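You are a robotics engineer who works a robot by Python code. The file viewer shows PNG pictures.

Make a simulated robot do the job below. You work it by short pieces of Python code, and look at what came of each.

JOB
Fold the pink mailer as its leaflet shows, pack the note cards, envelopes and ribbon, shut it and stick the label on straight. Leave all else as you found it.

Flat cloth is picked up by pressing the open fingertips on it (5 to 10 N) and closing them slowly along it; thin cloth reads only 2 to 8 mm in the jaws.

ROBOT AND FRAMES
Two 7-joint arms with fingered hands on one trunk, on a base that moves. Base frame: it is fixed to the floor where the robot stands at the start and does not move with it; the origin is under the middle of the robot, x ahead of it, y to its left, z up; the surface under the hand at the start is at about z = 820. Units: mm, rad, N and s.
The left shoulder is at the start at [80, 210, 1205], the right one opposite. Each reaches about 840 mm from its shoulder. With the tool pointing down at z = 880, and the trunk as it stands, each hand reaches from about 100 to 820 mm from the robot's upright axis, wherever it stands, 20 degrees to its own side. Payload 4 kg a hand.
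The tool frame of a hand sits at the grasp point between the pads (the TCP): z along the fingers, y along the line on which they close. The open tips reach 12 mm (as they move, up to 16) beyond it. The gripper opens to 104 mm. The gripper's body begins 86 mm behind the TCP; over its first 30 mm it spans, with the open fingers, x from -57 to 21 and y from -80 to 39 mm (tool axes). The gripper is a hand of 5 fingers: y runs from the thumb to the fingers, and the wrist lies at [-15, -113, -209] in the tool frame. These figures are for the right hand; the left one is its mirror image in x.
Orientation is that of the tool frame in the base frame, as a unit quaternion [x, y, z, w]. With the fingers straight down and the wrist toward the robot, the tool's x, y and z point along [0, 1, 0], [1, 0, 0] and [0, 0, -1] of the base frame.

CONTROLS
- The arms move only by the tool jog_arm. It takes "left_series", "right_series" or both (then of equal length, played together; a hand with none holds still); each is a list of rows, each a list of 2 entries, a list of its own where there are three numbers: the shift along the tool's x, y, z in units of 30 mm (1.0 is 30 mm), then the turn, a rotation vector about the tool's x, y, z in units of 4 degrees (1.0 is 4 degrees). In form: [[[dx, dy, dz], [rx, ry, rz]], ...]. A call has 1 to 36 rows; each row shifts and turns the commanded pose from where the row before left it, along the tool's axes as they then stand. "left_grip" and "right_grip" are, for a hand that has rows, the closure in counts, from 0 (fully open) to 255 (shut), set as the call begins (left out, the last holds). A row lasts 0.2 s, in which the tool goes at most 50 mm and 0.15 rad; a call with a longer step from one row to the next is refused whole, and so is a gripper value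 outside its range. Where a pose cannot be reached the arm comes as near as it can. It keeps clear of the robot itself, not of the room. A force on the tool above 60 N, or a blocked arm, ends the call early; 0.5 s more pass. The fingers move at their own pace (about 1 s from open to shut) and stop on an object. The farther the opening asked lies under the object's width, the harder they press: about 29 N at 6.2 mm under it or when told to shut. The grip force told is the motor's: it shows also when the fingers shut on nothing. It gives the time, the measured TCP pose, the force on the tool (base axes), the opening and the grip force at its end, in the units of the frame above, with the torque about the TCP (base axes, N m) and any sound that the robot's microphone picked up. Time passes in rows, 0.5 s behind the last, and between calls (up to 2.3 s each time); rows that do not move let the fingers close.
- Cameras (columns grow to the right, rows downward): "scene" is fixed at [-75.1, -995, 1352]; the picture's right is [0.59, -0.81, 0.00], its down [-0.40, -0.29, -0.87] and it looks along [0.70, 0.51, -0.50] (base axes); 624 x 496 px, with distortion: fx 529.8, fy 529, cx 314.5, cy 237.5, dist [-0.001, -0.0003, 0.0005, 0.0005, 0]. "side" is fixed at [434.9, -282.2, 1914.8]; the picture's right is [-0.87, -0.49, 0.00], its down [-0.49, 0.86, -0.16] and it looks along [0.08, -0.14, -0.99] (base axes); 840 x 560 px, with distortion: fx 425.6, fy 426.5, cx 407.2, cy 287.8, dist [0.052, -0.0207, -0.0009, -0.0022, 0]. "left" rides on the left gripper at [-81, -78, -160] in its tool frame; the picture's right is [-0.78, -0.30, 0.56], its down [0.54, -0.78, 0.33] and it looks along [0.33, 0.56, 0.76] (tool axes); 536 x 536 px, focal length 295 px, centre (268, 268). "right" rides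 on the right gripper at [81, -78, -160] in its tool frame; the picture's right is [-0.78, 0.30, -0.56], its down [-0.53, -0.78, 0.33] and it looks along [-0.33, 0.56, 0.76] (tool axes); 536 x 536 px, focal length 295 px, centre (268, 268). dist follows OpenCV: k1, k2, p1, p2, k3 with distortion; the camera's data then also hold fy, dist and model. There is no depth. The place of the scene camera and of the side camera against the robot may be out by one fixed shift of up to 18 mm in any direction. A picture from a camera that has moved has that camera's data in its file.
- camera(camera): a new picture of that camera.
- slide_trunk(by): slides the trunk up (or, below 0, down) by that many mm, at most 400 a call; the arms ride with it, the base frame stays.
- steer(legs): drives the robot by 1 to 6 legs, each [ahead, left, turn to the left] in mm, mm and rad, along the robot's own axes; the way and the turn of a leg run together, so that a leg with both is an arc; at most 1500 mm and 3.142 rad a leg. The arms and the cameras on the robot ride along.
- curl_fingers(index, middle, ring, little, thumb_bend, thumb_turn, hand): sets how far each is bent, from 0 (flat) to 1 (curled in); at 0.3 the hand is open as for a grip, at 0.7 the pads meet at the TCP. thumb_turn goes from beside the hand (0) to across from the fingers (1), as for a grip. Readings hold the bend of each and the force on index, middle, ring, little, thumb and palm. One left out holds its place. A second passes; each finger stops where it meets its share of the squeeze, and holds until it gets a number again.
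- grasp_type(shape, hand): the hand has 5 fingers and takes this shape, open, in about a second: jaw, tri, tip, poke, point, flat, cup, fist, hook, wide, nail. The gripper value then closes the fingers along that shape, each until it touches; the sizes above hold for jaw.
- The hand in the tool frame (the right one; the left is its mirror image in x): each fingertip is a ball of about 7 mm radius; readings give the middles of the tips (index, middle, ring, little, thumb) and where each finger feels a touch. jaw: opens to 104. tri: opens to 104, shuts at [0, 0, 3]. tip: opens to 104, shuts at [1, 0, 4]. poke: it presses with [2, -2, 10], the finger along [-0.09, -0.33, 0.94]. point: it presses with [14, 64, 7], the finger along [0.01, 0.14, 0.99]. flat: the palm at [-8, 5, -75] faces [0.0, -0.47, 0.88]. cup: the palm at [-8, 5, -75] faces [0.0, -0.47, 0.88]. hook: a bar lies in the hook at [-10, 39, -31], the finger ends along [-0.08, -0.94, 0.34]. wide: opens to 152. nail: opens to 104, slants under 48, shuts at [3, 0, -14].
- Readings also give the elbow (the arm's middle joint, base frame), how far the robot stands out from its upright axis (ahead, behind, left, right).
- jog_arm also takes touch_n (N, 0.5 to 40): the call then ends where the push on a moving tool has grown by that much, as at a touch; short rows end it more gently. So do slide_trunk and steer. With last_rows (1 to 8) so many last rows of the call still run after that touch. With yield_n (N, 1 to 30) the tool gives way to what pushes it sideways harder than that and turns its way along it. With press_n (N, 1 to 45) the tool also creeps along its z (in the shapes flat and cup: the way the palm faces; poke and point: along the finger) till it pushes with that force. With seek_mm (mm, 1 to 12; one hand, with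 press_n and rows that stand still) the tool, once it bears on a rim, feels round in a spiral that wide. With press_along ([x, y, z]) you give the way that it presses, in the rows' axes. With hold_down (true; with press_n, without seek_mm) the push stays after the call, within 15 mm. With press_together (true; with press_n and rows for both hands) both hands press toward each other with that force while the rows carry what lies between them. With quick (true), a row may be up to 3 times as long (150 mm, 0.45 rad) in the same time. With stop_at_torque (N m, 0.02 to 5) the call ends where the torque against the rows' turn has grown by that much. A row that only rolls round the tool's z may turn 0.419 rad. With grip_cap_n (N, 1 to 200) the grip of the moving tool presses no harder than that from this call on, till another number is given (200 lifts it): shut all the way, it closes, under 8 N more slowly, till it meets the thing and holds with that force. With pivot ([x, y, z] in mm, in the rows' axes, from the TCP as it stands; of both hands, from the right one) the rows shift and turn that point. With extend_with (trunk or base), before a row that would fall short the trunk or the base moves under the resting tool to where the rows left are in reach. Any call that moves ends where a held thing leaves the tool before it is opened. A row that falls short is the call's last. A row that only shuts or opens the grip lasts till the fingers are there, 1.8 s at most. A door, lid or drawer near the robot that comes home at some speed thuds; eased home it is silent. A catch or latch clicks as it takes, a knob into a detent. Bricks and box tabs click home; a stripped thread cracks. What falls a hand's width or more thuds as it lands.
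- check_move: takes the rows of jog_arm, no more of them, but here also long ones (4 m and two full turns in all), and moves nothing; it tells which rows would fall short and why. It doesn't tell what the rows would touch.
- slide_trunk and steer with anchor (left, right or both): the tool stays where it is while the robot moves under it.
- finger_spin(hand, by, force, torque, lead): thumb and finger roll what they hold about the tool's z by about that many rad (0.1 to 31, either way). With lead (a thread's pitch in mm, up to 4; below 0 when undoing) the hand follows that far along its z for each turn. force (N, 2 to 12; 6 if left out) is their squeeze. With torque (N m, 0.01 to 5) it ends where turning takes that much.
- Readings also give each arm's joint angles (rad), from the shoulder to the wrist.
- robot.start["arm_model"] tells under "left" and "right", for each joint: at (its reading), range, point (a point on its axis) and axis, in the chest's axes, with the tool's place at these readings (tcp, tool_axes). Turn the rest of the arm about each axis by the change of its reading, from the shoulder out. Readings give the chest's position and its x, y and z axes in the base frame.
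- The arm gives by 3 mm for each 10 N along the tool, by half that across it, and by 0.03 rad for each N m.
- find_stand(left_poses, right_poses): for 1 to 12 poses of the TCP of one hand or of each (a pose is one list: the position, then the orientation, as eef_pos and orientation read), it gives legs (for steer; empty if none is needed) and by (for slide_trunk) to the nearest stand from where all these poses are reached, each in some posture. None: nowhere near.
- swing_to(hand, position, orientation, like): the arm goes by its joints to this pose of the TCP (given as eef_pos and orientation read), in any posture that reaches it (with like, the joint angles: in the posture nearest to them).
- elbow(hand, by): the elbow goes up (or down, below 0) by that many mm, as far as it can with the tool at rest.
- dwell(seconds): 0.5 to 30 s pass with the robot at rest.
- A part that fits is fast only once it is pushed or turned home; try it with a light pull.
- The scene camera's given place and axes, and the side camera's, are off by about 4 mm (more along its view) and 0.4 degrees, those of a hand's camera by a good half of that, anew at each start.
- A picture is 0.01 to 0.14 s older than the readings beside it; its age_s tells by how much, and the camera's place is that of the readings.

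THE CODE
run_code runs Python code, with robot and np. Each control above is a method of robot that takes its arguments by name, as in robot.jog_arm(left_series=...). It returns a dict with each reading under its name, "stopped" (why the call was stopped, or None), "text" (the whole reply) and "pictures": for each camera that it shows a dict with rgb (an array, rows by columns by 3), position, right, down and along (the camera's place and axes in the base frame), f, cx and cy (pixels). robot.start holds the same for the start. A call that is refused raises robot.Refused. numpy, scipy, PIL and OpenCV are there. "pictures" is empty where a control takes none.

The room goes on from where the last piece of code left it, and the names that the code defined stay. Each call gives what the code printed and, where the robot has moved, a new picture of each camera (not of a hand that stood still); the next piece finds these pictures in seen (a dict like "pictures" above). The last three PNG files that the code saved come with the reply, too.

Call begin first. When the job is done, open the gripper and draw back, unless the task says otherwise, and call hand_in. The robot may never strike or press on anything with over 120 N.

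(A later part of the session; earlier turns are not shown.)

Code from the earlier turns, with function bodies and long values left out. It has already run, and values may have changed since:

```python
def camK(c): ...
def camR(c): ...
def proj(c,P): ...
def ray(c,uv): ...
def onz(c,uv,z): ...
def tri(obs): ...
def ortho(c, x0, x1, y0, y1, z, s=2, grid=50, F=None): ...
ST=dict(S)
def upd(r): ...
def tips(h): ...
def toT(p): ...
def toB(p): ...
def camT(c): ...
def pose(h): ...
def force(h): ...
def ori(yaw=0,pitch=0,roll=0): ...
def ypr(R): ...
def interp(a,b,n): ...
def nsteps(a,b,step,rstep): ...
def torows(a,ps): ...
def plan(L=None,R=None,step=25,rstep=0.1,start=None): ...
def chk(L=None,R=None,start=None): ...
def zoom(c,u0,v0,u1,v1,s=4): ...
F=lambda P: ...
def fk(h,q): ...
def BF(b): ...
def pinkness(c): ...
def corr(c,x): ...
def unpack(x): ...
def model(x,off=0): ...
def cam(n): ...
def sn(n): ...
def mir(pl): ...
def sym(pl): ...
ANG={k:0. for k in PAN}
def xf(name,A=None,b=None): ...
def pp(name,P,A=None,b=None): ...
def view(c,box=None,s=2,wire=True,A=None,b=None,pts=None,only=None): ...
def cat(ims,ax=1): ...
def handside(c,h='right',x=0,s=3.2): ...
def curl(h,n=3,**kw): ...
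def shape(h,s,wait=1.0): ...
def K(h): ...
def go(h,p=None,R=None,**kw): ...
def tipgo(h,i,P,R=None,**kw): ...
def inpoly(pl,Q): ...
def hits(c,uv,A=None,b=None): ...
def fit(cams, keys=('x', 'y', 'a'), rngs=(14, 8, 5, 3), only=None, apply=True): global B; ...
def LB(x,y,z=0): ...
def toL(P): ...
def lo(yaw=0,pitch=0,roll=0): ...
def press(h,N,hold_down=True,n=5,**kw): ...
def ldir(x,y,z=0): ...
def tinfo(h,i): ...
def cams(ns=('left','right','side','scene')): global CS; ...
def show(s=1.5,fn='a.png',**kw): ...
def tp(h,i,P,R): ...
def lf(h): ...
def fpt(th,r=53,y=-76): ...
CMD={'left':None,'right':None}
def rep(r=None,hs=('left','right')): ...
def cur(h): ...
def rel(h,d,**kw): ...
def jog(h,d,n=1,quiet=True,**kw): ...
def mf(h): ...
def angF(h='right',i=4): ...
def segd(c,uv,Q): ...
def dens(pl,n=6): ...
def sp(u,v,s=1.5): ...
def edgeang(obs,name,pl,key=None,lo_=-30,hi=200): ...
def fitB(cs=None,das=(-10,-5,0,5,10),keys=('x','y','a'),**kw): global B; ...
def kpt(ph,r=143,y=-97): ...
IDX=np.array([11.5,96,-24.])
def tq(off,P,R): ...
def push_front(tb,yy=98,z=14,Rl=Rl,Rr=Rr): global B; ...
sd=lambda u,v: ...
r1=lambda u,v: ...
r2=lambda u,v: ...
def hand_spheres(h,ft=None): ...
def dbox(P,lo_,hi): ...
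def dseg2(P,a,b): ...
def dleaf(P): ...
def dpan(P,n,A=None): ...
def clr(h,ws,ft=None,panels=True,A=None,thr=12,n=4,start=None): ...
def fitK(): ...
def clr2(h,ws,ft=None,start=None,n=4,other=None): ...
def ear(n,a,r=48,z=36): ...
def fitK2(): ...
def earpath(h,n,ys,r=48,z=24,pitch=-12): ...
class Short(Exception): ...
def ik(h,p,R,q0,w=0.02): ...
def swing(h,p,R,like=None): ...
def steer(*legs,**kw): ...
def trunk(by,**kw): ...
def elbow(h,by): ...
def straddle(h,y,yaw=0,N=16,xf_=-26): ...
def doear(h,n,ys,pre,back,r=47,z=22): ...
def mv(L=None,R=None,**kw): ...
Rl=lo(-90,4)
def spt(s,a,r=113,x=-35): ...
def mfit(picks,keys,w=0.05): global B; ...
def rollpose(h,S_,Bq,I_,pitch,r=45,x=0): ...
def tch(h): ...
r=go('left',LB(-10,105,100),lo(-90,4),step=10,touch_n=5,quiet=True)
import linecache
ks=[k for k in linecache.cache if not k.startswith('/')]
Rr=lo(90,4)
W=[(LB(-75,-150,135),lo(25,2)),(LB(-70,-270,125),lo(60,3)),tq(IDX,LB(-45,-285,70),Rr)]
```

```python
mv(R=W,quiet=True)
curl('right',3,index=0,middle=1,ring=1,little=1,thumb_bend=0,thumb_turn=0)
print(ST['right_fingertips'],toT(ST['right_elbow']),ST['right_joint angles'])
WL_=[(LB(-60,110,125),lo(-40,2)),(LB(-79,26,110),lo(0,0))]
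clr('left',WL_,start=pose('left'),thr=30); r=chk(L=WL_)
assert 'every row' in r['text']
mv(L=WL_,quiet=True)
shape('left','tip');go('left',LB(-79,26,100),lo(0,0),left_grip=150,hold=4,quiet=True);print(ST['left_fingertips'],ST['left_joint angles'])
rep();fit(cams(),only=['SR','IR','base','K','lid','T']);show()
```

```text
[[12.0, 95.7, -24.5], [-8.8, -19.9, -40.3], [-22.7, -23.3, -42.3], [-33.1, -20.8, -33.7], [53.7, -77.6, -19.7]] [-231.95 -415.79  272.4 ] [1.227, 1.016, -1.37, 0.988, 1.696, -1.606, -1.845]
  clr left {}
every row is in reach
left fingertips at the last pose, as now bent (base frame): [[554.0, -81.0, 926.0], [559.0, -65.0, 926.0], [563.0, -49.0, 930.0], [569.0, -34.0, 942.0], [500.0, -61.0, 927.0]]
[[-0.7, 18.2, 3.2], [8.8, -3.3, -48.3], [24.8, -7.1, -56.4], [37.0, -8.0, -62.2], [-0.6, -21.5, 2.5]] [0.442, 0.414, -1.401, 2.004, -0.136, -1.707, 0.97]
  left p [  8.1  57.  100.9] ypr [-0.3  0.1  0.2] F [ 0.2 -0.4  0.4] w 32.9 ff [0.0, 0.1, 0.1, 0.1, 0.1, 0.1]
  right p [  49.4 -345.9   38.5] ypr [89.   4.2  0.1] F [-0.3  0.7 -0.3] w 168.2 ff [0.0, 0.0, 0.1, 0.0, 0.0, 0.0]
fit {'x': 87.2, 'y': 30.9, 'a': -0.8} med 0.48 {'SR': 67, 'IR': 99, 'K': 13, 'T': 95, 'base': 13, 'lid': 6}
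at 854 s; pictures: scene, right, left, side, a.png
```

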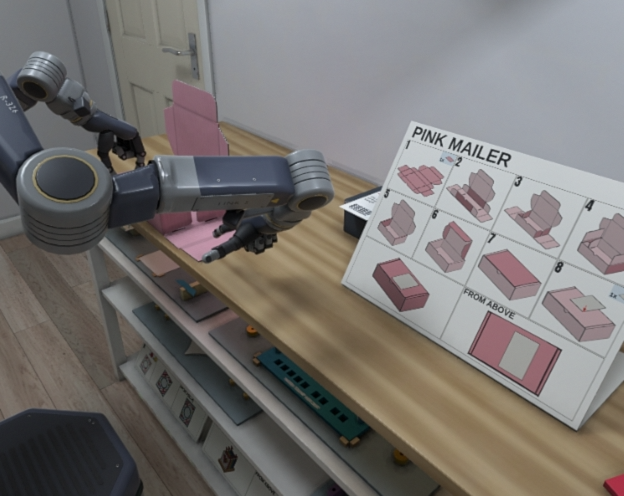

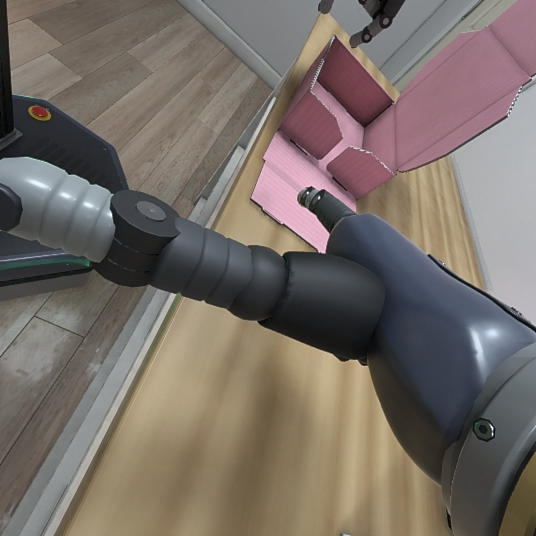

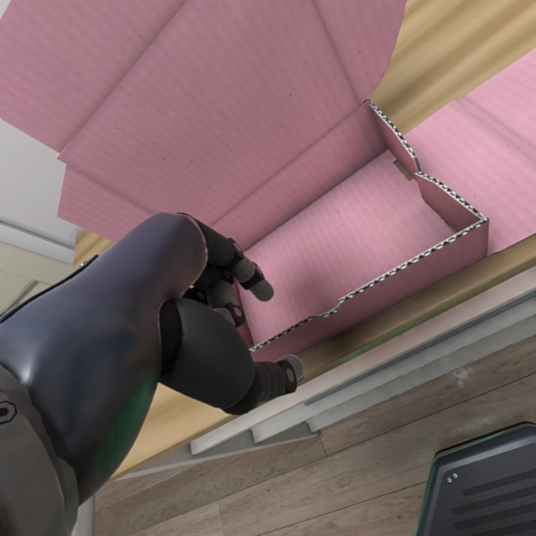

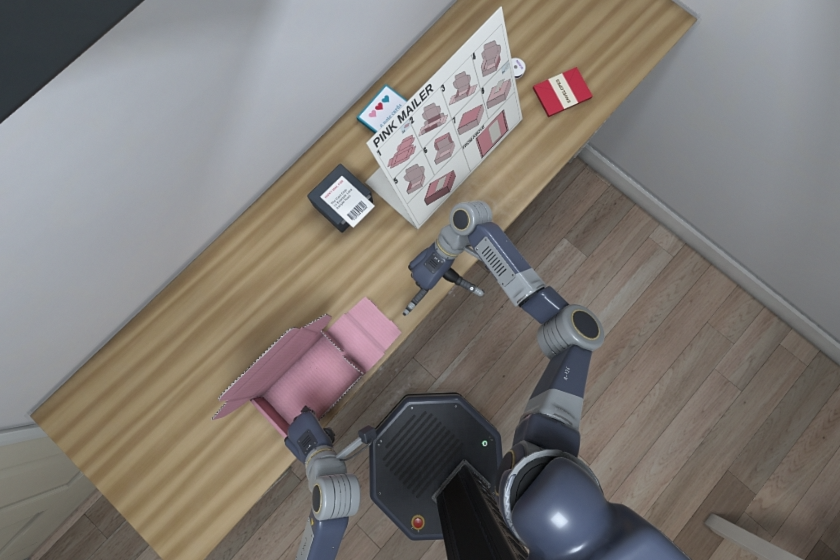

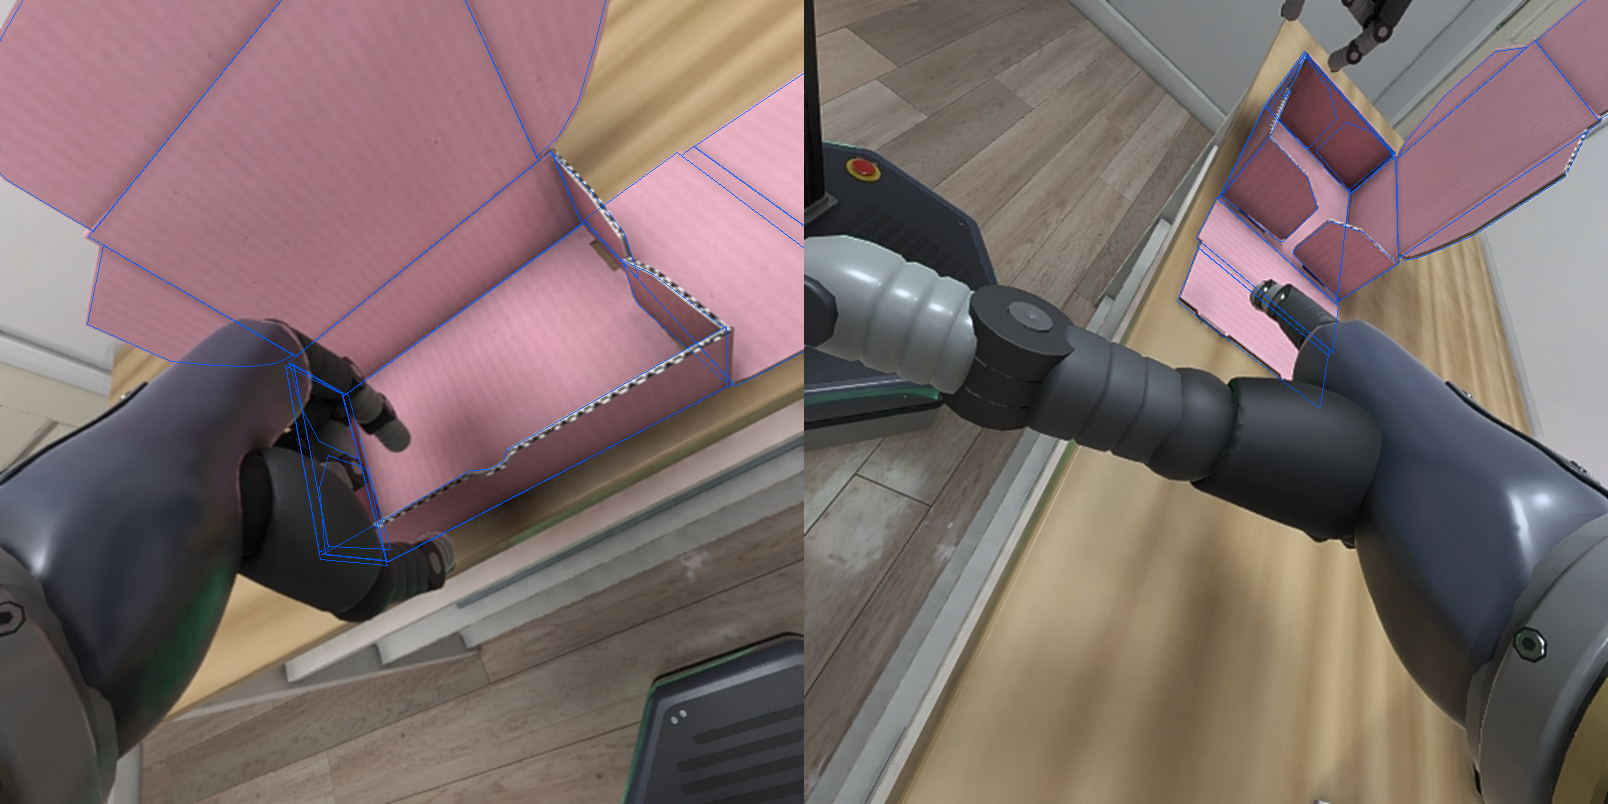

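```python
print(Rl.round(2), ypr(Rl))
for pt in (4,0,-3):
  for x in (-42,-50):
    w=tq(IDX,LB(x,-275,11),lo(90,pt)); print(pt,x,(w[0]+np.array(ST['right_fingertips'])@w[1].T).round(0).tolist()); clr('right',w,thr=15)
go('left',LB(-71,26,100),lo(0,0),quiet=True)
go('left',LB(-71,26,53),lo(0,0),step=8,touch_n=3)
go('left',hold=8,left_grip=255,grip_cap_n=10);print(toL(tips('left')))
```

```text
[[ 1.   -0.01 -0.  ]
 [-0.01 -1.   -0.07]
 [-0.    0.07 -1.  ]] [-90.43   4.     0.  ]
4 -42 [[41.0, -244.0, 11.0], [62.0, -349.0, 37.0], [74.0, -353.0, 42.0], [88.0, -351.0, 47.0], [-56.0, -388.0, 68.0]]
  clr right {'table': (4.5, 'f0', 0)}
4 -50 [[33.0, -244.0, 11.0], [54.0, -349.0, 37.0], [66.0, -353.0, 42.0], [80.0, -351.0, 47.0], [-64.0, -388.0, 68.0]]
  clr right {'table': (4.5, 'f0', 0)}
0 -42 [[41.0, -244.0, 11.0], [62.0, -347.0, 44.0], [74.0, -350.0, 50.0], [88.0, -348.0, 54.0], [-56.0, -384.0, 78.0]]
  clr right {'table': (4.5, 'f0', 0)}
0 -50 [[33.0, -244.0, 11.0], [54.0, -347.0, 44.0], [66.0, -350.0, 50.0], [80.0, -348.0, 54.0], [-64.0, -383.0, 78.0]]
  clr right {'table': (4.5, 'f0', 0)}
-3 -42 [[41.0, -244.0, 12.0], [62.0, -345.0, 50.0], [74.0, -348.0, 56.0], [88.0, -346.0, 60.0], [-56.0, -380.0, 85.0]]
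  clr right {'table': (4.5, 'f0', 0)}
-3 -50 [[33.0, -244.0, 12.0], [54.0, -345.0, 50.0], [66.0, -348.0, 56.0], [80.0, -346.0, 60.0], [-64.0, -380.0, 85.0]]
  clr right {'table': (4.5, 'f0', 0)}
  left p [17.7 58.5 53.9] ypr [-0.3  0.1  0.2] F [-0.5 -0.5 -0.1] w 41.4 ff [0.1, 0.1, 0.0, 0.1, 0.0, 0.1]
  left p [17.3 58.9 53.8] ypr [-0.1  0.1  0.2] F [0.7 0.3 0.2] w 0.2 ff [9.2, 0.0, 0.1, 0.0, 9.1, 0.1]
[[-63.17  25.8   50.41]
 [-72.74  35.4  111.42]
 [-76.04  50.53 119.26]
 [-76.81  63.31 123.5 ]
 [-75.29  27.25  51.99]]
at 861 s; pictures: scene, left, side
```

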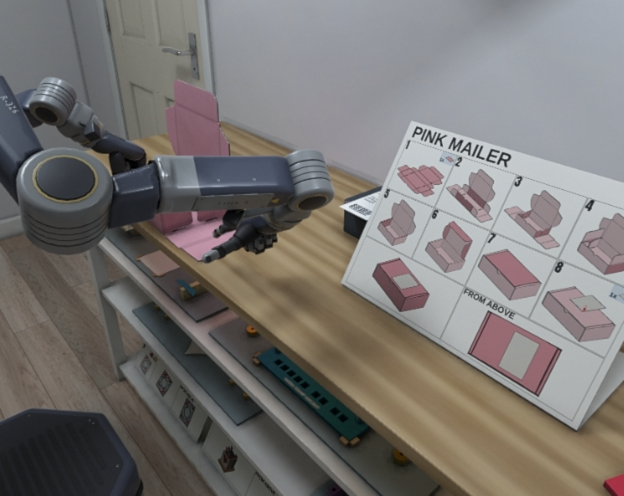

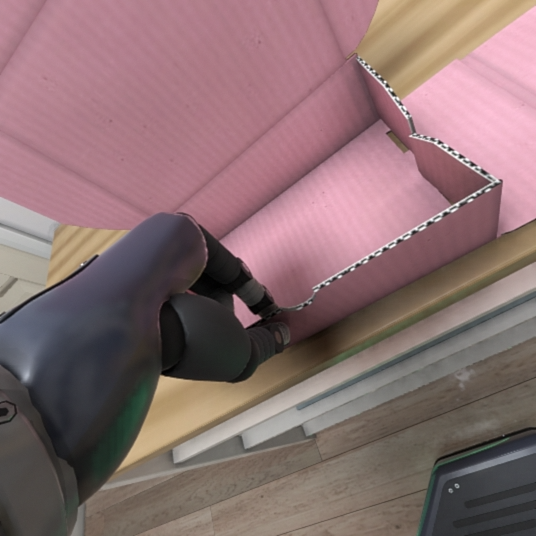

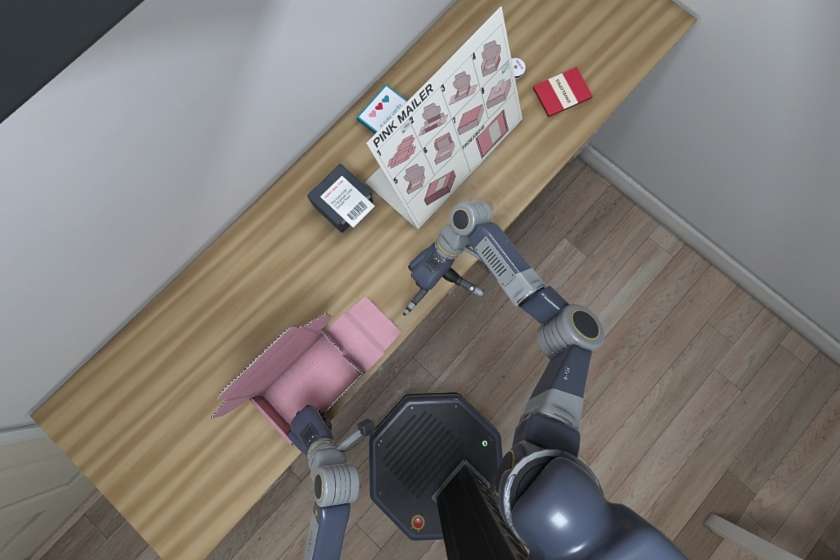

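```python
CMD['left']=None
rel('left',ldir(16,0,34),step=4,hold=2)
mv(R=tq(IDX,LB(-42,-275,11),Rr),step=8,quiet=True,hold=2);print(toL(tips('right')))
cams();show()
view(CS['scene'],(80,60,300,280),4).save('b.png')
```

```text
left p [32.5 59.1 86.5] ypr [-0.1  0.1  0.2] F [-0.5  0.2 -0.2] w 0.2 ff [9.2, 0.0, 0.1, 0.1, 9.2, 0.0]
[[ -43.12 -276.52   11.08]
 [ -20.83 -381.31   36.26]
 [  -8.45 -385.06   41.81]
 [   4.86 -383.43   46.25]
 [-138.6  -421.69   66.69]]
at 865 s; pictures: scene, right, left, side, a.png, b.png
```

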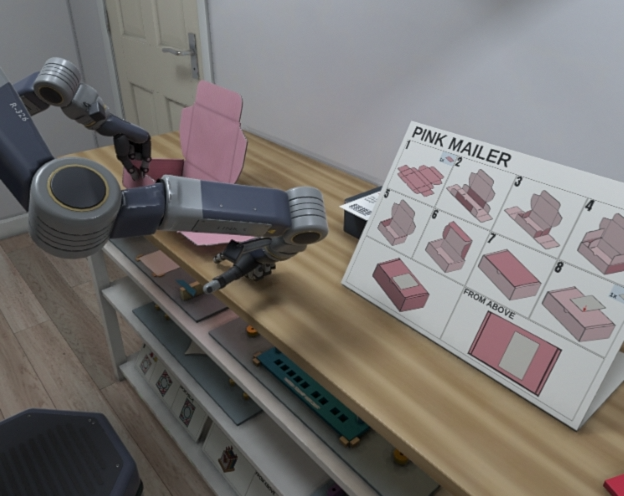

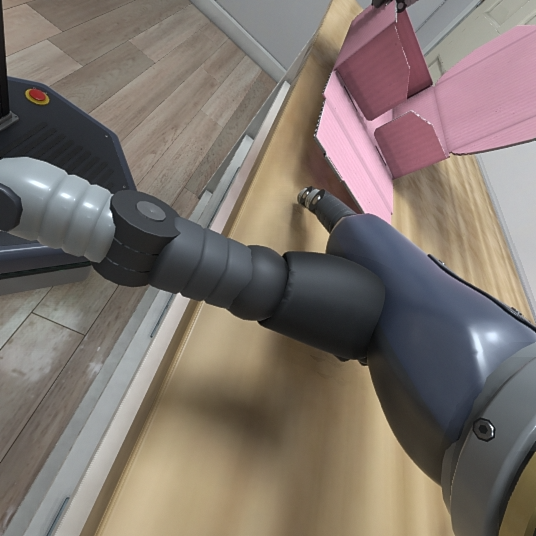

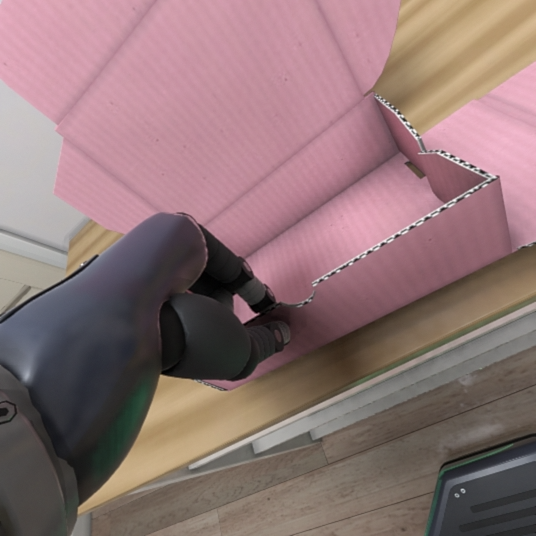

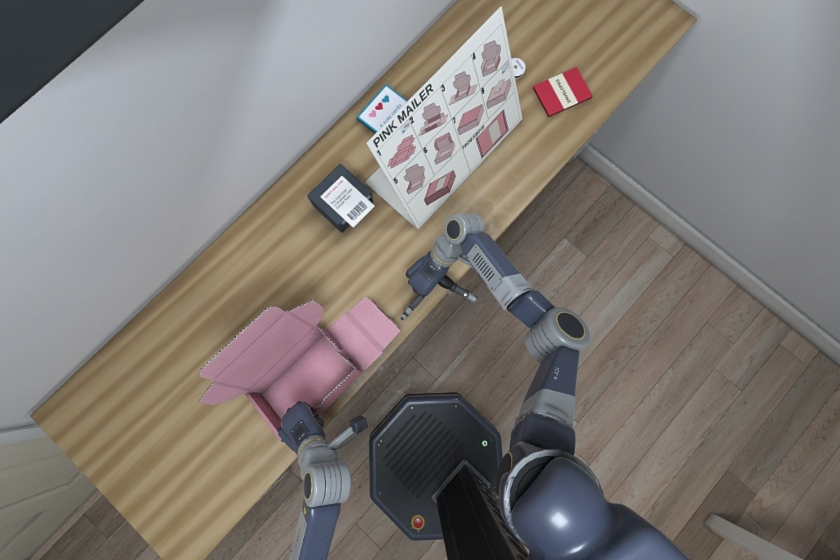

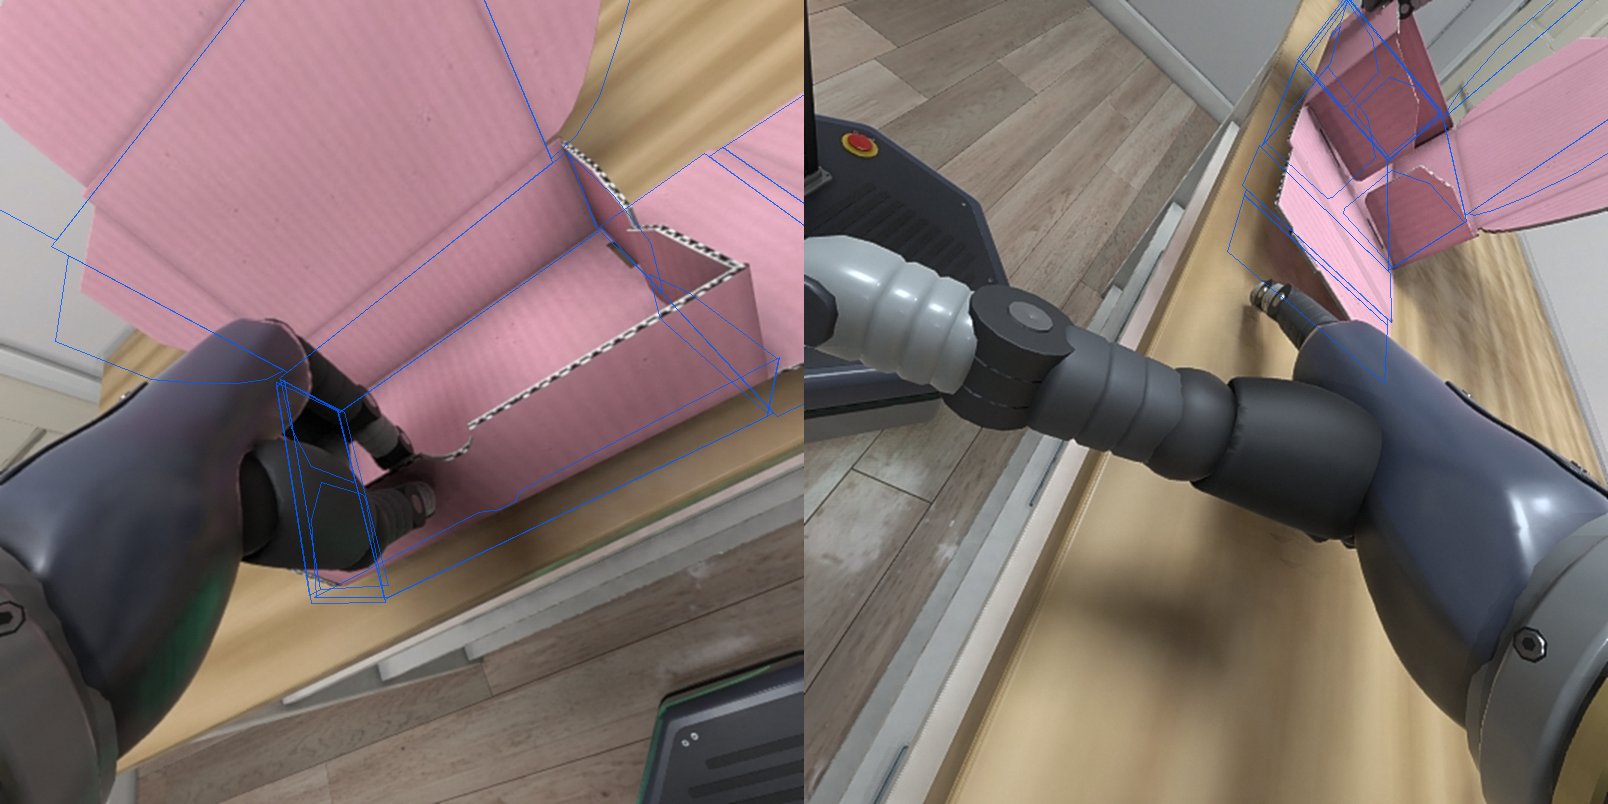

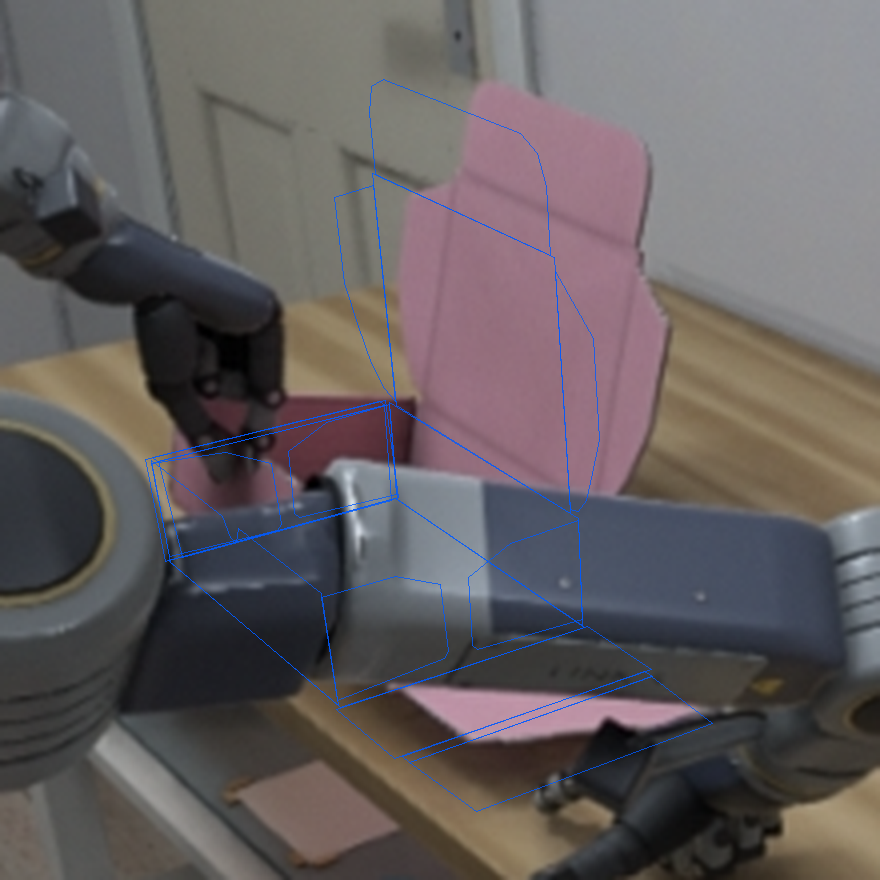

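```python
mv(R=tq(IDX,LB(-40,-226,11),Rr),step=5,quiet=True,hold=1);tinfo('right',0)
rel('left',ldir(-16,0,-32),step=4,hold=1);tinfo('right',0)
jog('left',[0,0,-6],6,touch_n=2.5);rep()
for a in (15,30,45):
    mv(R=tq(IDX,spt('R',a),Rr),step=4,hold=2,quiet=True);print(a,mf('right'),lf('left').round(1));tinfo('right',0)
ANG.update(SR=38,BR=8,IR=7);cams();fit(list(CS.values()),only=['base','K','lid','T','SL','F']);show()
```

```text
right tip [ -41.4 -223.    13.5] touch [ -38.5 -249.    38.6] F [ 0.3 -0.2  0.1] ff [0.5, 0.0, 0.1, 0.1, 0.1, 0.0]
  left p [17.3 57.6 54.3] ypr [-0.1  0.1  0.2] F [ 0.5 -0.4  1.3] w 1.0 ff [9.8, 0.1, 0.0, 0.0, 8.9, 0.1]
   right tip [ -39.5 -223.3   16.1] touch [ -40.5 -246.    39.1] F [ 0.3 -1.3 -0.9] ff [0.7, 0.1, 0.0, 0.0, 0.0, 0.1]
  left p [16.  58.4 53.2] ypr [-0.1  0.1  0.2] F [-0.8  1.2  1. ] w 1.5 ff [9.3, 0.0, 0.1, 0.1, 9.8, 0.1]
  STOPPED: stopped in row 5 (left hand): the force on the tool changed by as much as was asked; the c
  left p [16.  58.4 53.2] ypr [-0.1  0.1  0.2] F [-0.8  1.2  1. ] w 1.5 ff [9.3, 0.0, 0.1, 0.1, 9.8, 0.1]
  right p [  53.4 -289.   -21.6] ypr [89.   4.2 -0. ] F [-0.1 -0.6 -0.6] w 168.7 ff [0.7, 0.0, 0.0, 0.1, 0.0, 0.1]
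15 [-0.1 -0.4 -0.6] [2.2 0.5 1.8]
   right tip [ -32.8 -224.7   19.6] touch [ -33.9 -240.5   43.3] F [-0.9 -0.4 -0.3] ff [0.8, 0.0, 0.0, 0.0, 0.0, 0.1]
30 [ 0.  -0.6 -0.7] [-0.6  0.5  2.7]
   right tip [ -33.4 -215.    48.5] touch [ -30.2 -214.2   57.2] F [-0.4 -0.3 -0.9] ff [1.2, 0.1, 0.0, 0.0, 0.0, 0.0]
45 [-0.  -0.3 -1. ] [-0.3  0.7  1.1]
   right tip [ -35.8 -200.7   70.8] touch [ -36.6 -194.3   75.3] F [ 0.3 -0.9  0.1] ff [1.0, 0.0, 0.0, 0.1, 0.0, 0.0]
fit {'x': 91.2, 'y': 36.5, 'a': 1.0} med 1.34 {'SL': 57, 'F': 24, 'base': 16, 'K': 2, 'lid': 6, 'T': 103}
at 879 s; pictures: scene, right, left, side, a.png
```

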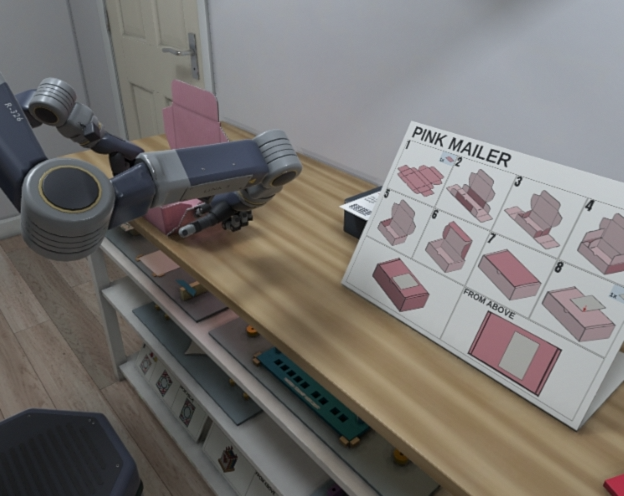

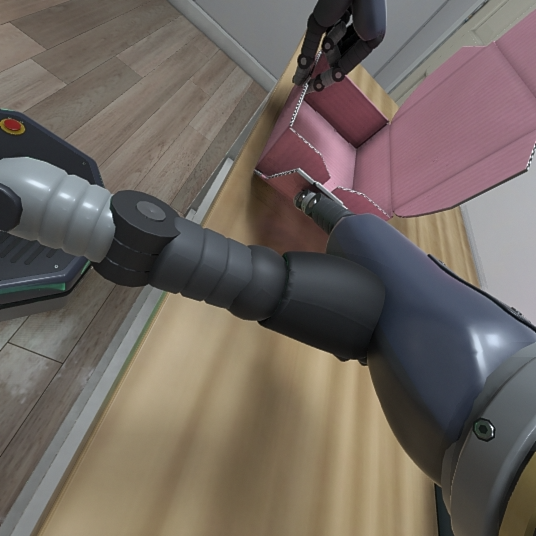

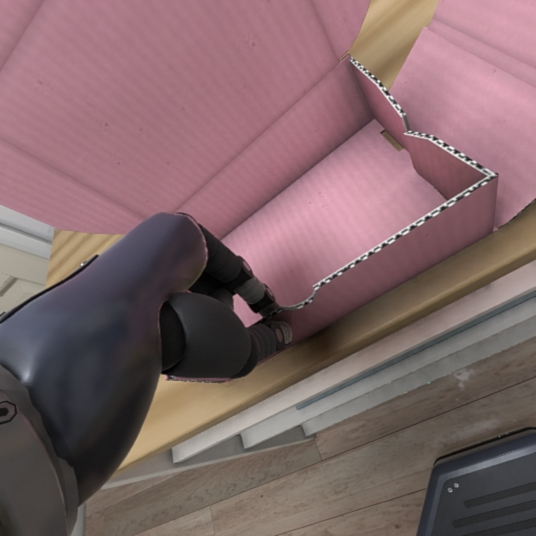

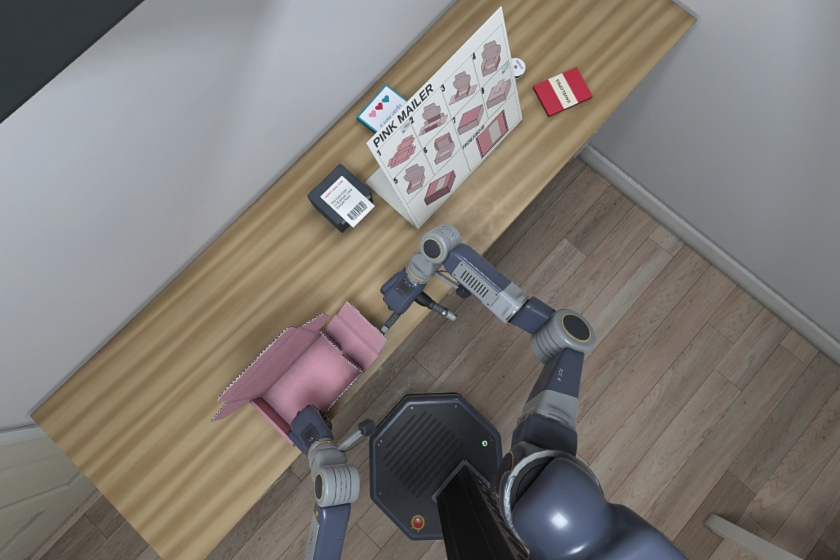

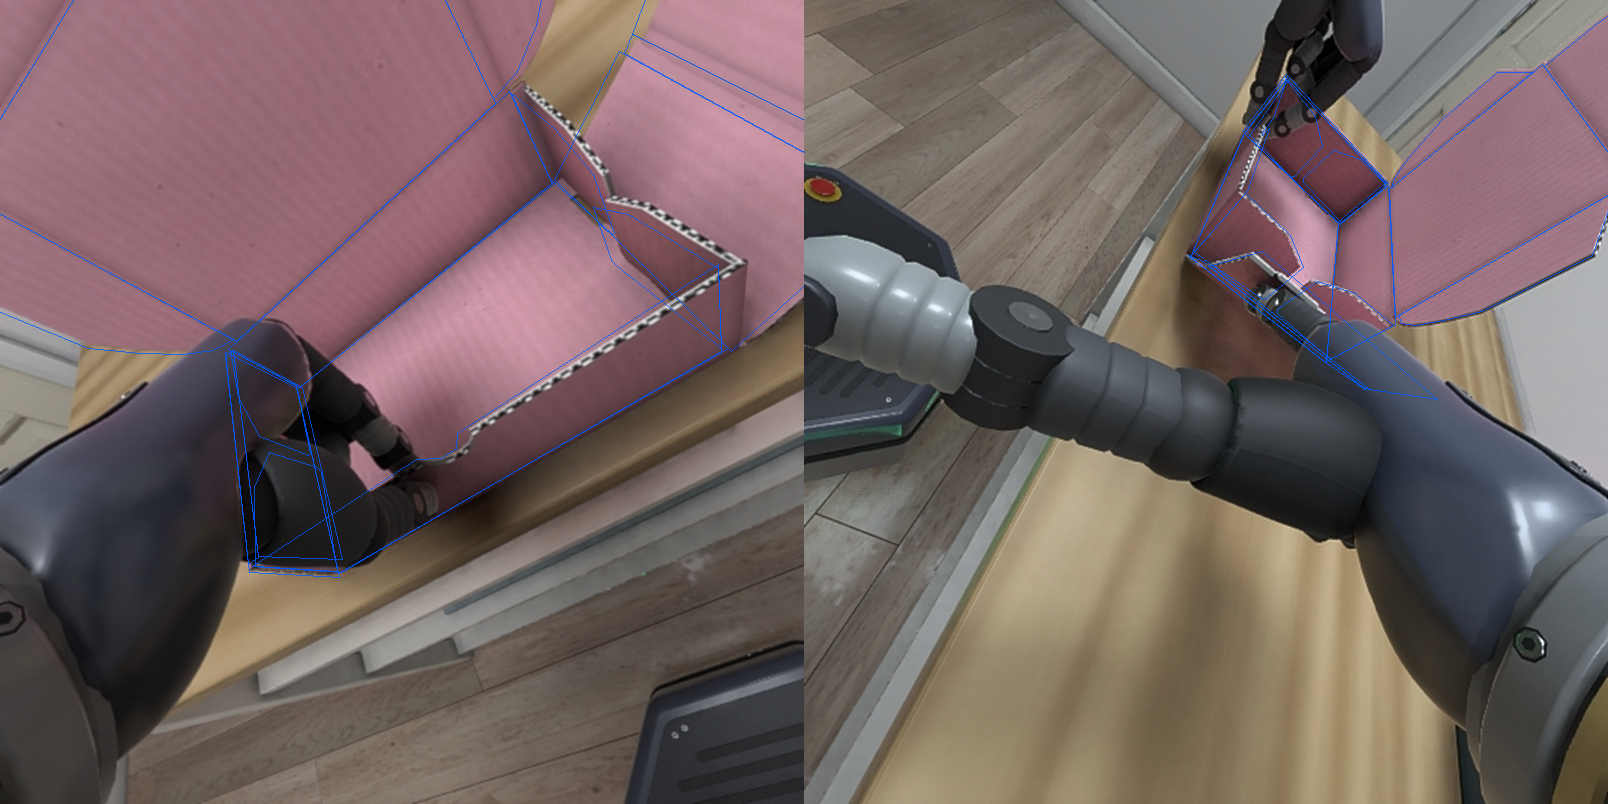

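```python
B=np.array([88.,32.,-0.3])
for a in (60,72,84):
    mv(R=tq(IDX,spt('R',a,110,-50),Rr),step=4,hold=2,quiet=True);print(a,mf('right'),lf('left').round(1));tinfo('right',0)
ANG.update(SR=78,BR=8,IR=7);cams();show(fn='b.png')
mv(R=[tq(IDX,spt('R',a,110,-50),Rr) for a in(60,38)],step=6,quiet=True)
rel('right',ldir(0,-50,40),quiet=True)
go('left',hold=5,left_grip=150,quiet=True);rel('left',[0,0,55],quiet=True)
ANG.update(SR=52,BR=0,IR=0);cams();fit(list(CS.values()),keys=('x','y','a','K','lid','SR'),only=['base','SR','IR','K','lid','T','WR','SL','F'],rngs=(10,6,4,3));show()
```

```text
60 [ 0.4 -1.  -0.9] [0.2 0.6 1.6]
   right tip [ -52.6 -178.9   88.6] touch [ -50.1 -169.7   89.5] F [ 0.3 -0.5 -1. ] ff [1.0, 0.0, 0.1, 0.1, 0.0, 0.0]
72 [ 0.2 -3.1 -0.2] [-0.4  2.8 -0.1]
   right tip [ -52.  -157.6   98.6] touch [ -47.2 -150.2   99.4] F [ 0.8 -3.  -1.2] ff [1.7, 0.1, 0.0, 0.0, 0.0, 0.0]
84 [ 0.3 -4.4 -0.3] [1.7 4.7 1.9]
   right tip [ -46.3 -148.3   92.4] touch [ -49.7 -143.3   97.4] F [ 0.3 -4.1  0. ] ff [3.8, 0.1, 0.0, 0.0, 0.0, 0.1]
fit {'x': 89.9, 'y': 37.3, 'a': 2.5, 'K': 85.9, 'lid': 1.8, 'SR': 46.6} med 0.75 {'SR': 21, 'IR': 35, 'K': 4, 'T': 134, 'WR': 70, 'base': 13, 'lid': 9, 'SL': 58, 'F': 18}
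at 894 s; pictures: scene, right, left, side, b.png, a.png
```

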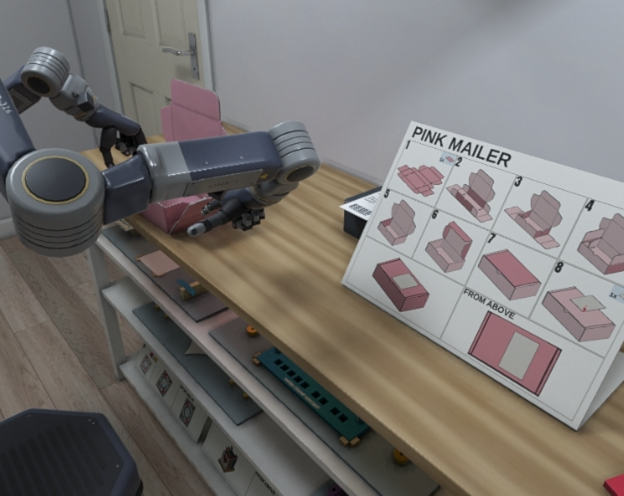

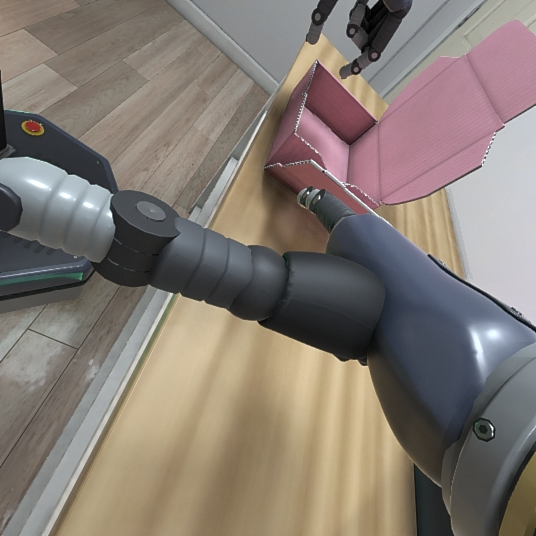

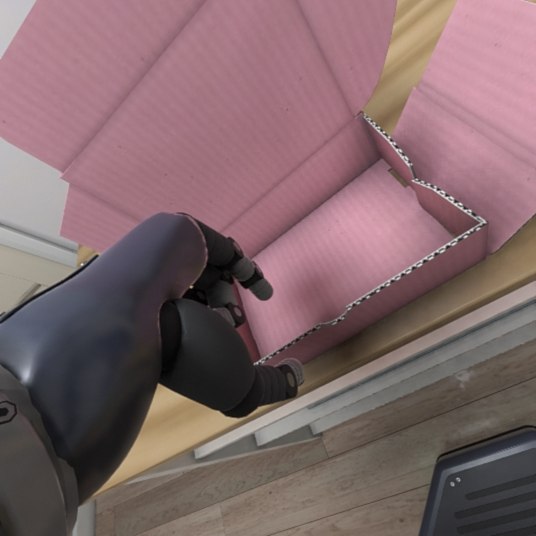

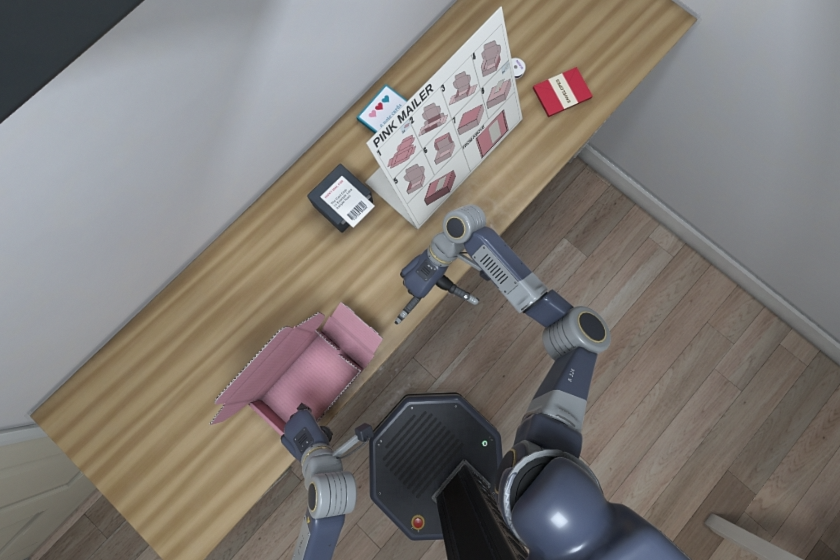

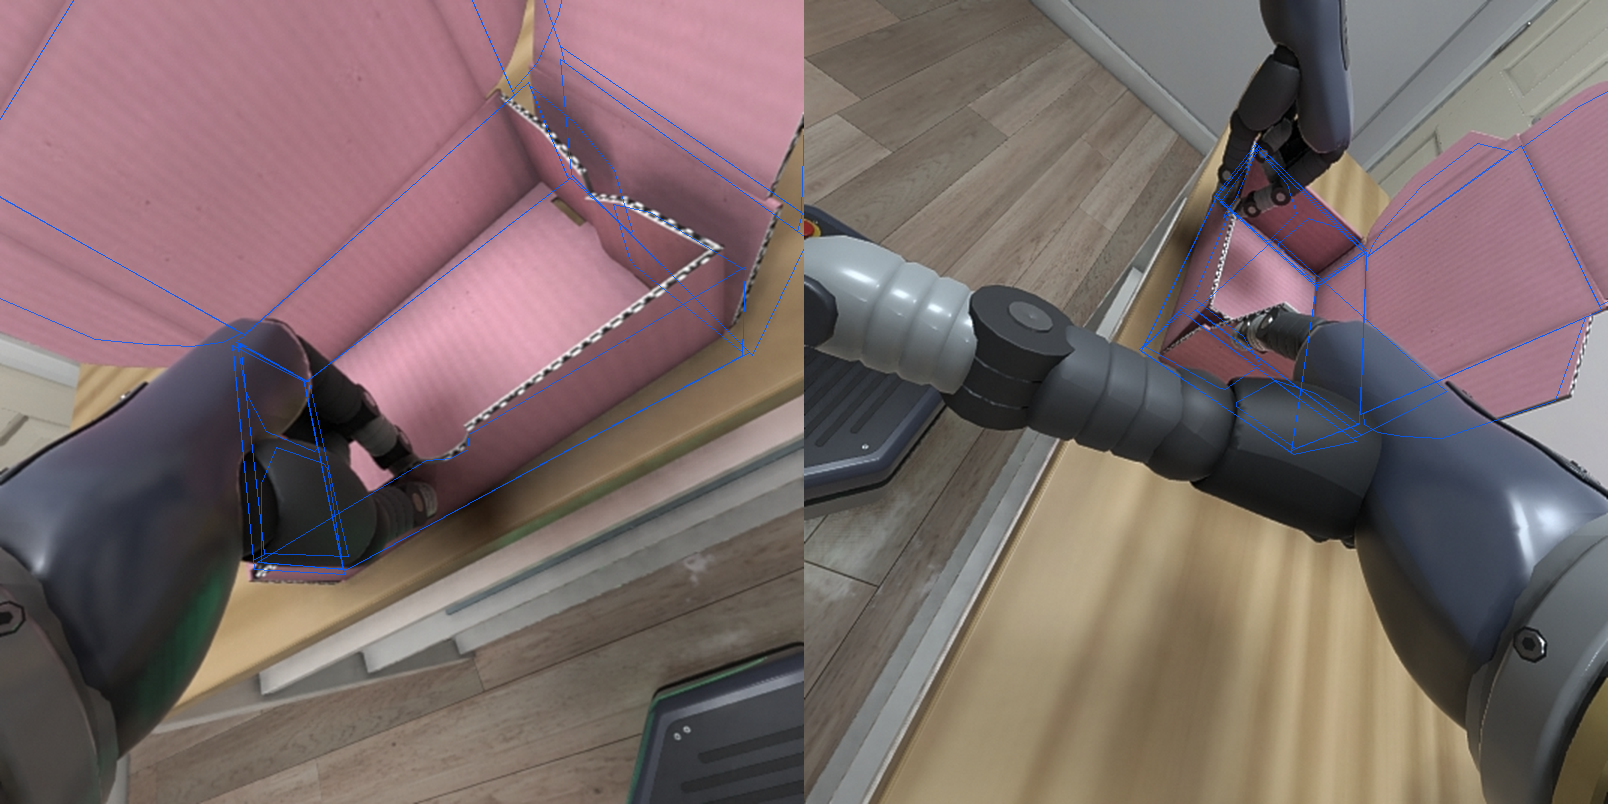

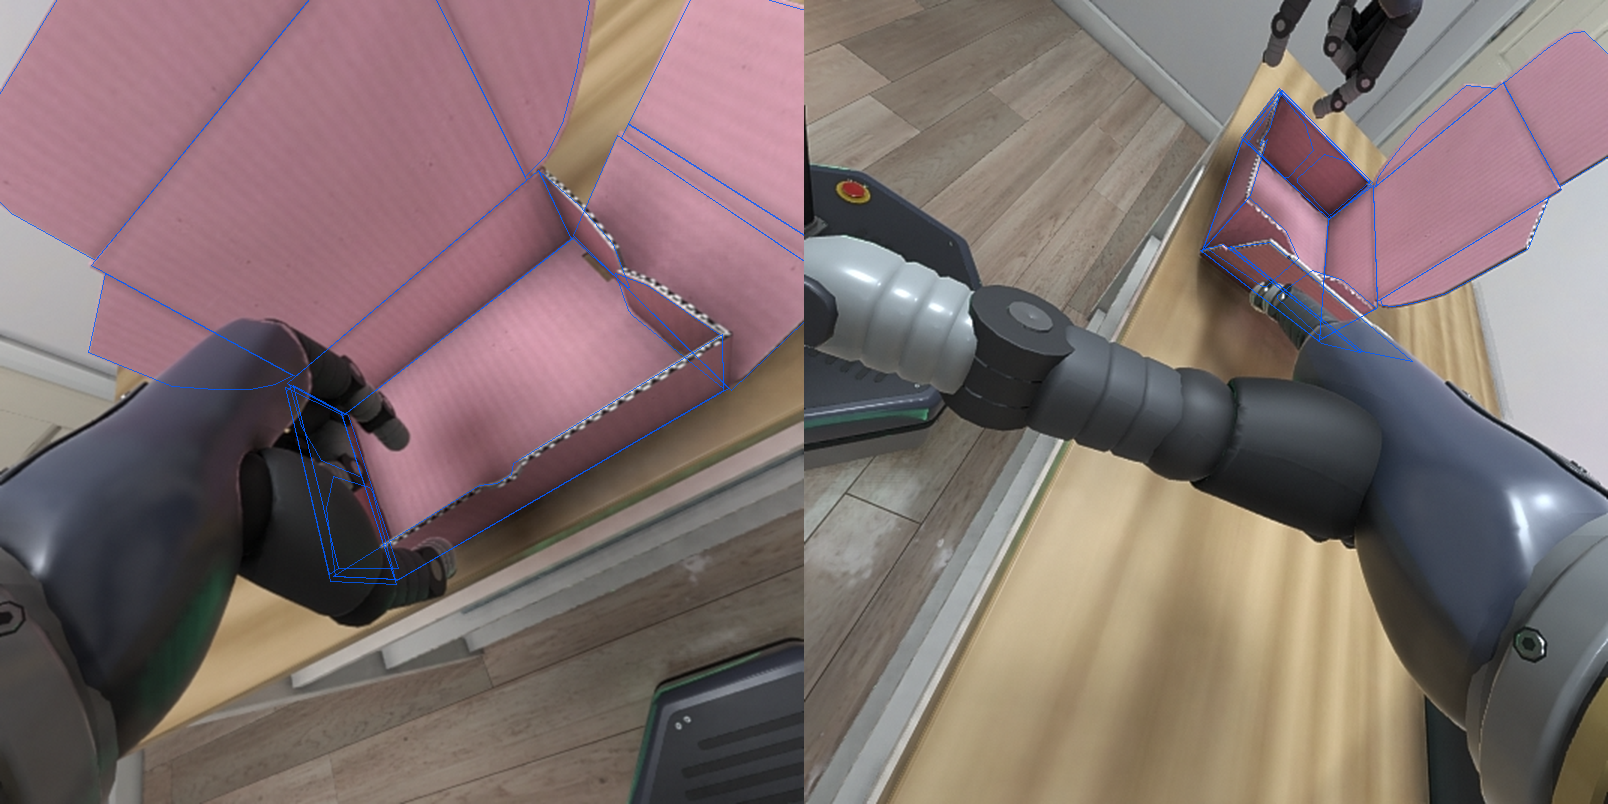

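```python
fit(list(CS.values()),keys=('x','y','a','K','lid','SR','WR','IR'),only=['base','SR','IR','K','lid','T','WR','SL','F'],rngs=(6,4,3))
for a in (50,60,70,80,90):
    P=pp('IR',[[69.7-3.2*t,-184-61*t] for t in np.linspace(0,1,13)],{'SR':a,'BR':6,'IR':6})
    P=np.r_[P,pp('SR',[[74,-112.6-64*t] for t in np.linspace(0,1,7)],{'SR':a})]
    print(a,dpan(P,'WR',None).round(1))
cat([view(CS['side'],(280,270,400,400),6,wire=False),view(CS['side'],(280,270,400,400),6)]).save('a.png')
cat([view(CS['right'],(330,60,536,290),3.6,wire=False),view(CS['right'],(330,60,536,290),3.6)]).save('b.png')
```

```text
fit {'x': 90.0, 'y': 37.3, 'a': 2.6, 'K': 85.2, 'lid': 2.8, 'SR': 45.1, 'WR': 12.8, 'IR': 4.0} med 0.76 {'SR': 23, 'IR': 35, 'K': 4, 'T': 134, 'WR': 70, 'base': 13, 'lid': 8, 'SL': 58, 'F': 18}
50 [37.7 36.7 36.2 35.8 35.3 34.8 34.3 34.2 34.1 34.1 34.1 34.  34.  65.3 58.9 52.9 47.1 43.  40.9 39.4]
60 [25.5 23.5 22.1 20.7 19.4 18.1 16.7 15.6 14.7 13.8 12.9 12.  11.1 65.3 57.4 50.  42.6 36.2 31.9 28.6]
70 [14.3 11.   8.4  6.2  4.1  2.1  0.5  0.4  0.7  0.9  1.2  1.5  1.8 65.3 56.2 47.6 38.9 30.5 23.4 18.3]
80 [ 5.   2.2  2.2  2.6  3.1  3.6  4.1  4.5  5.   5.5  6.   6.5  6.9 65.3 55.3 45.7 36.1 26.5 16.9  9. ]
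90 [ 4.   4.7  5.3  6.   6.7  7.3  8.   8.7  9.3 10.  10.7 11.3 12.  65.3 54.8 44.4 34.1 23.9 13.6  3.5]
at 894 s; pictures: a.png, b.png
```

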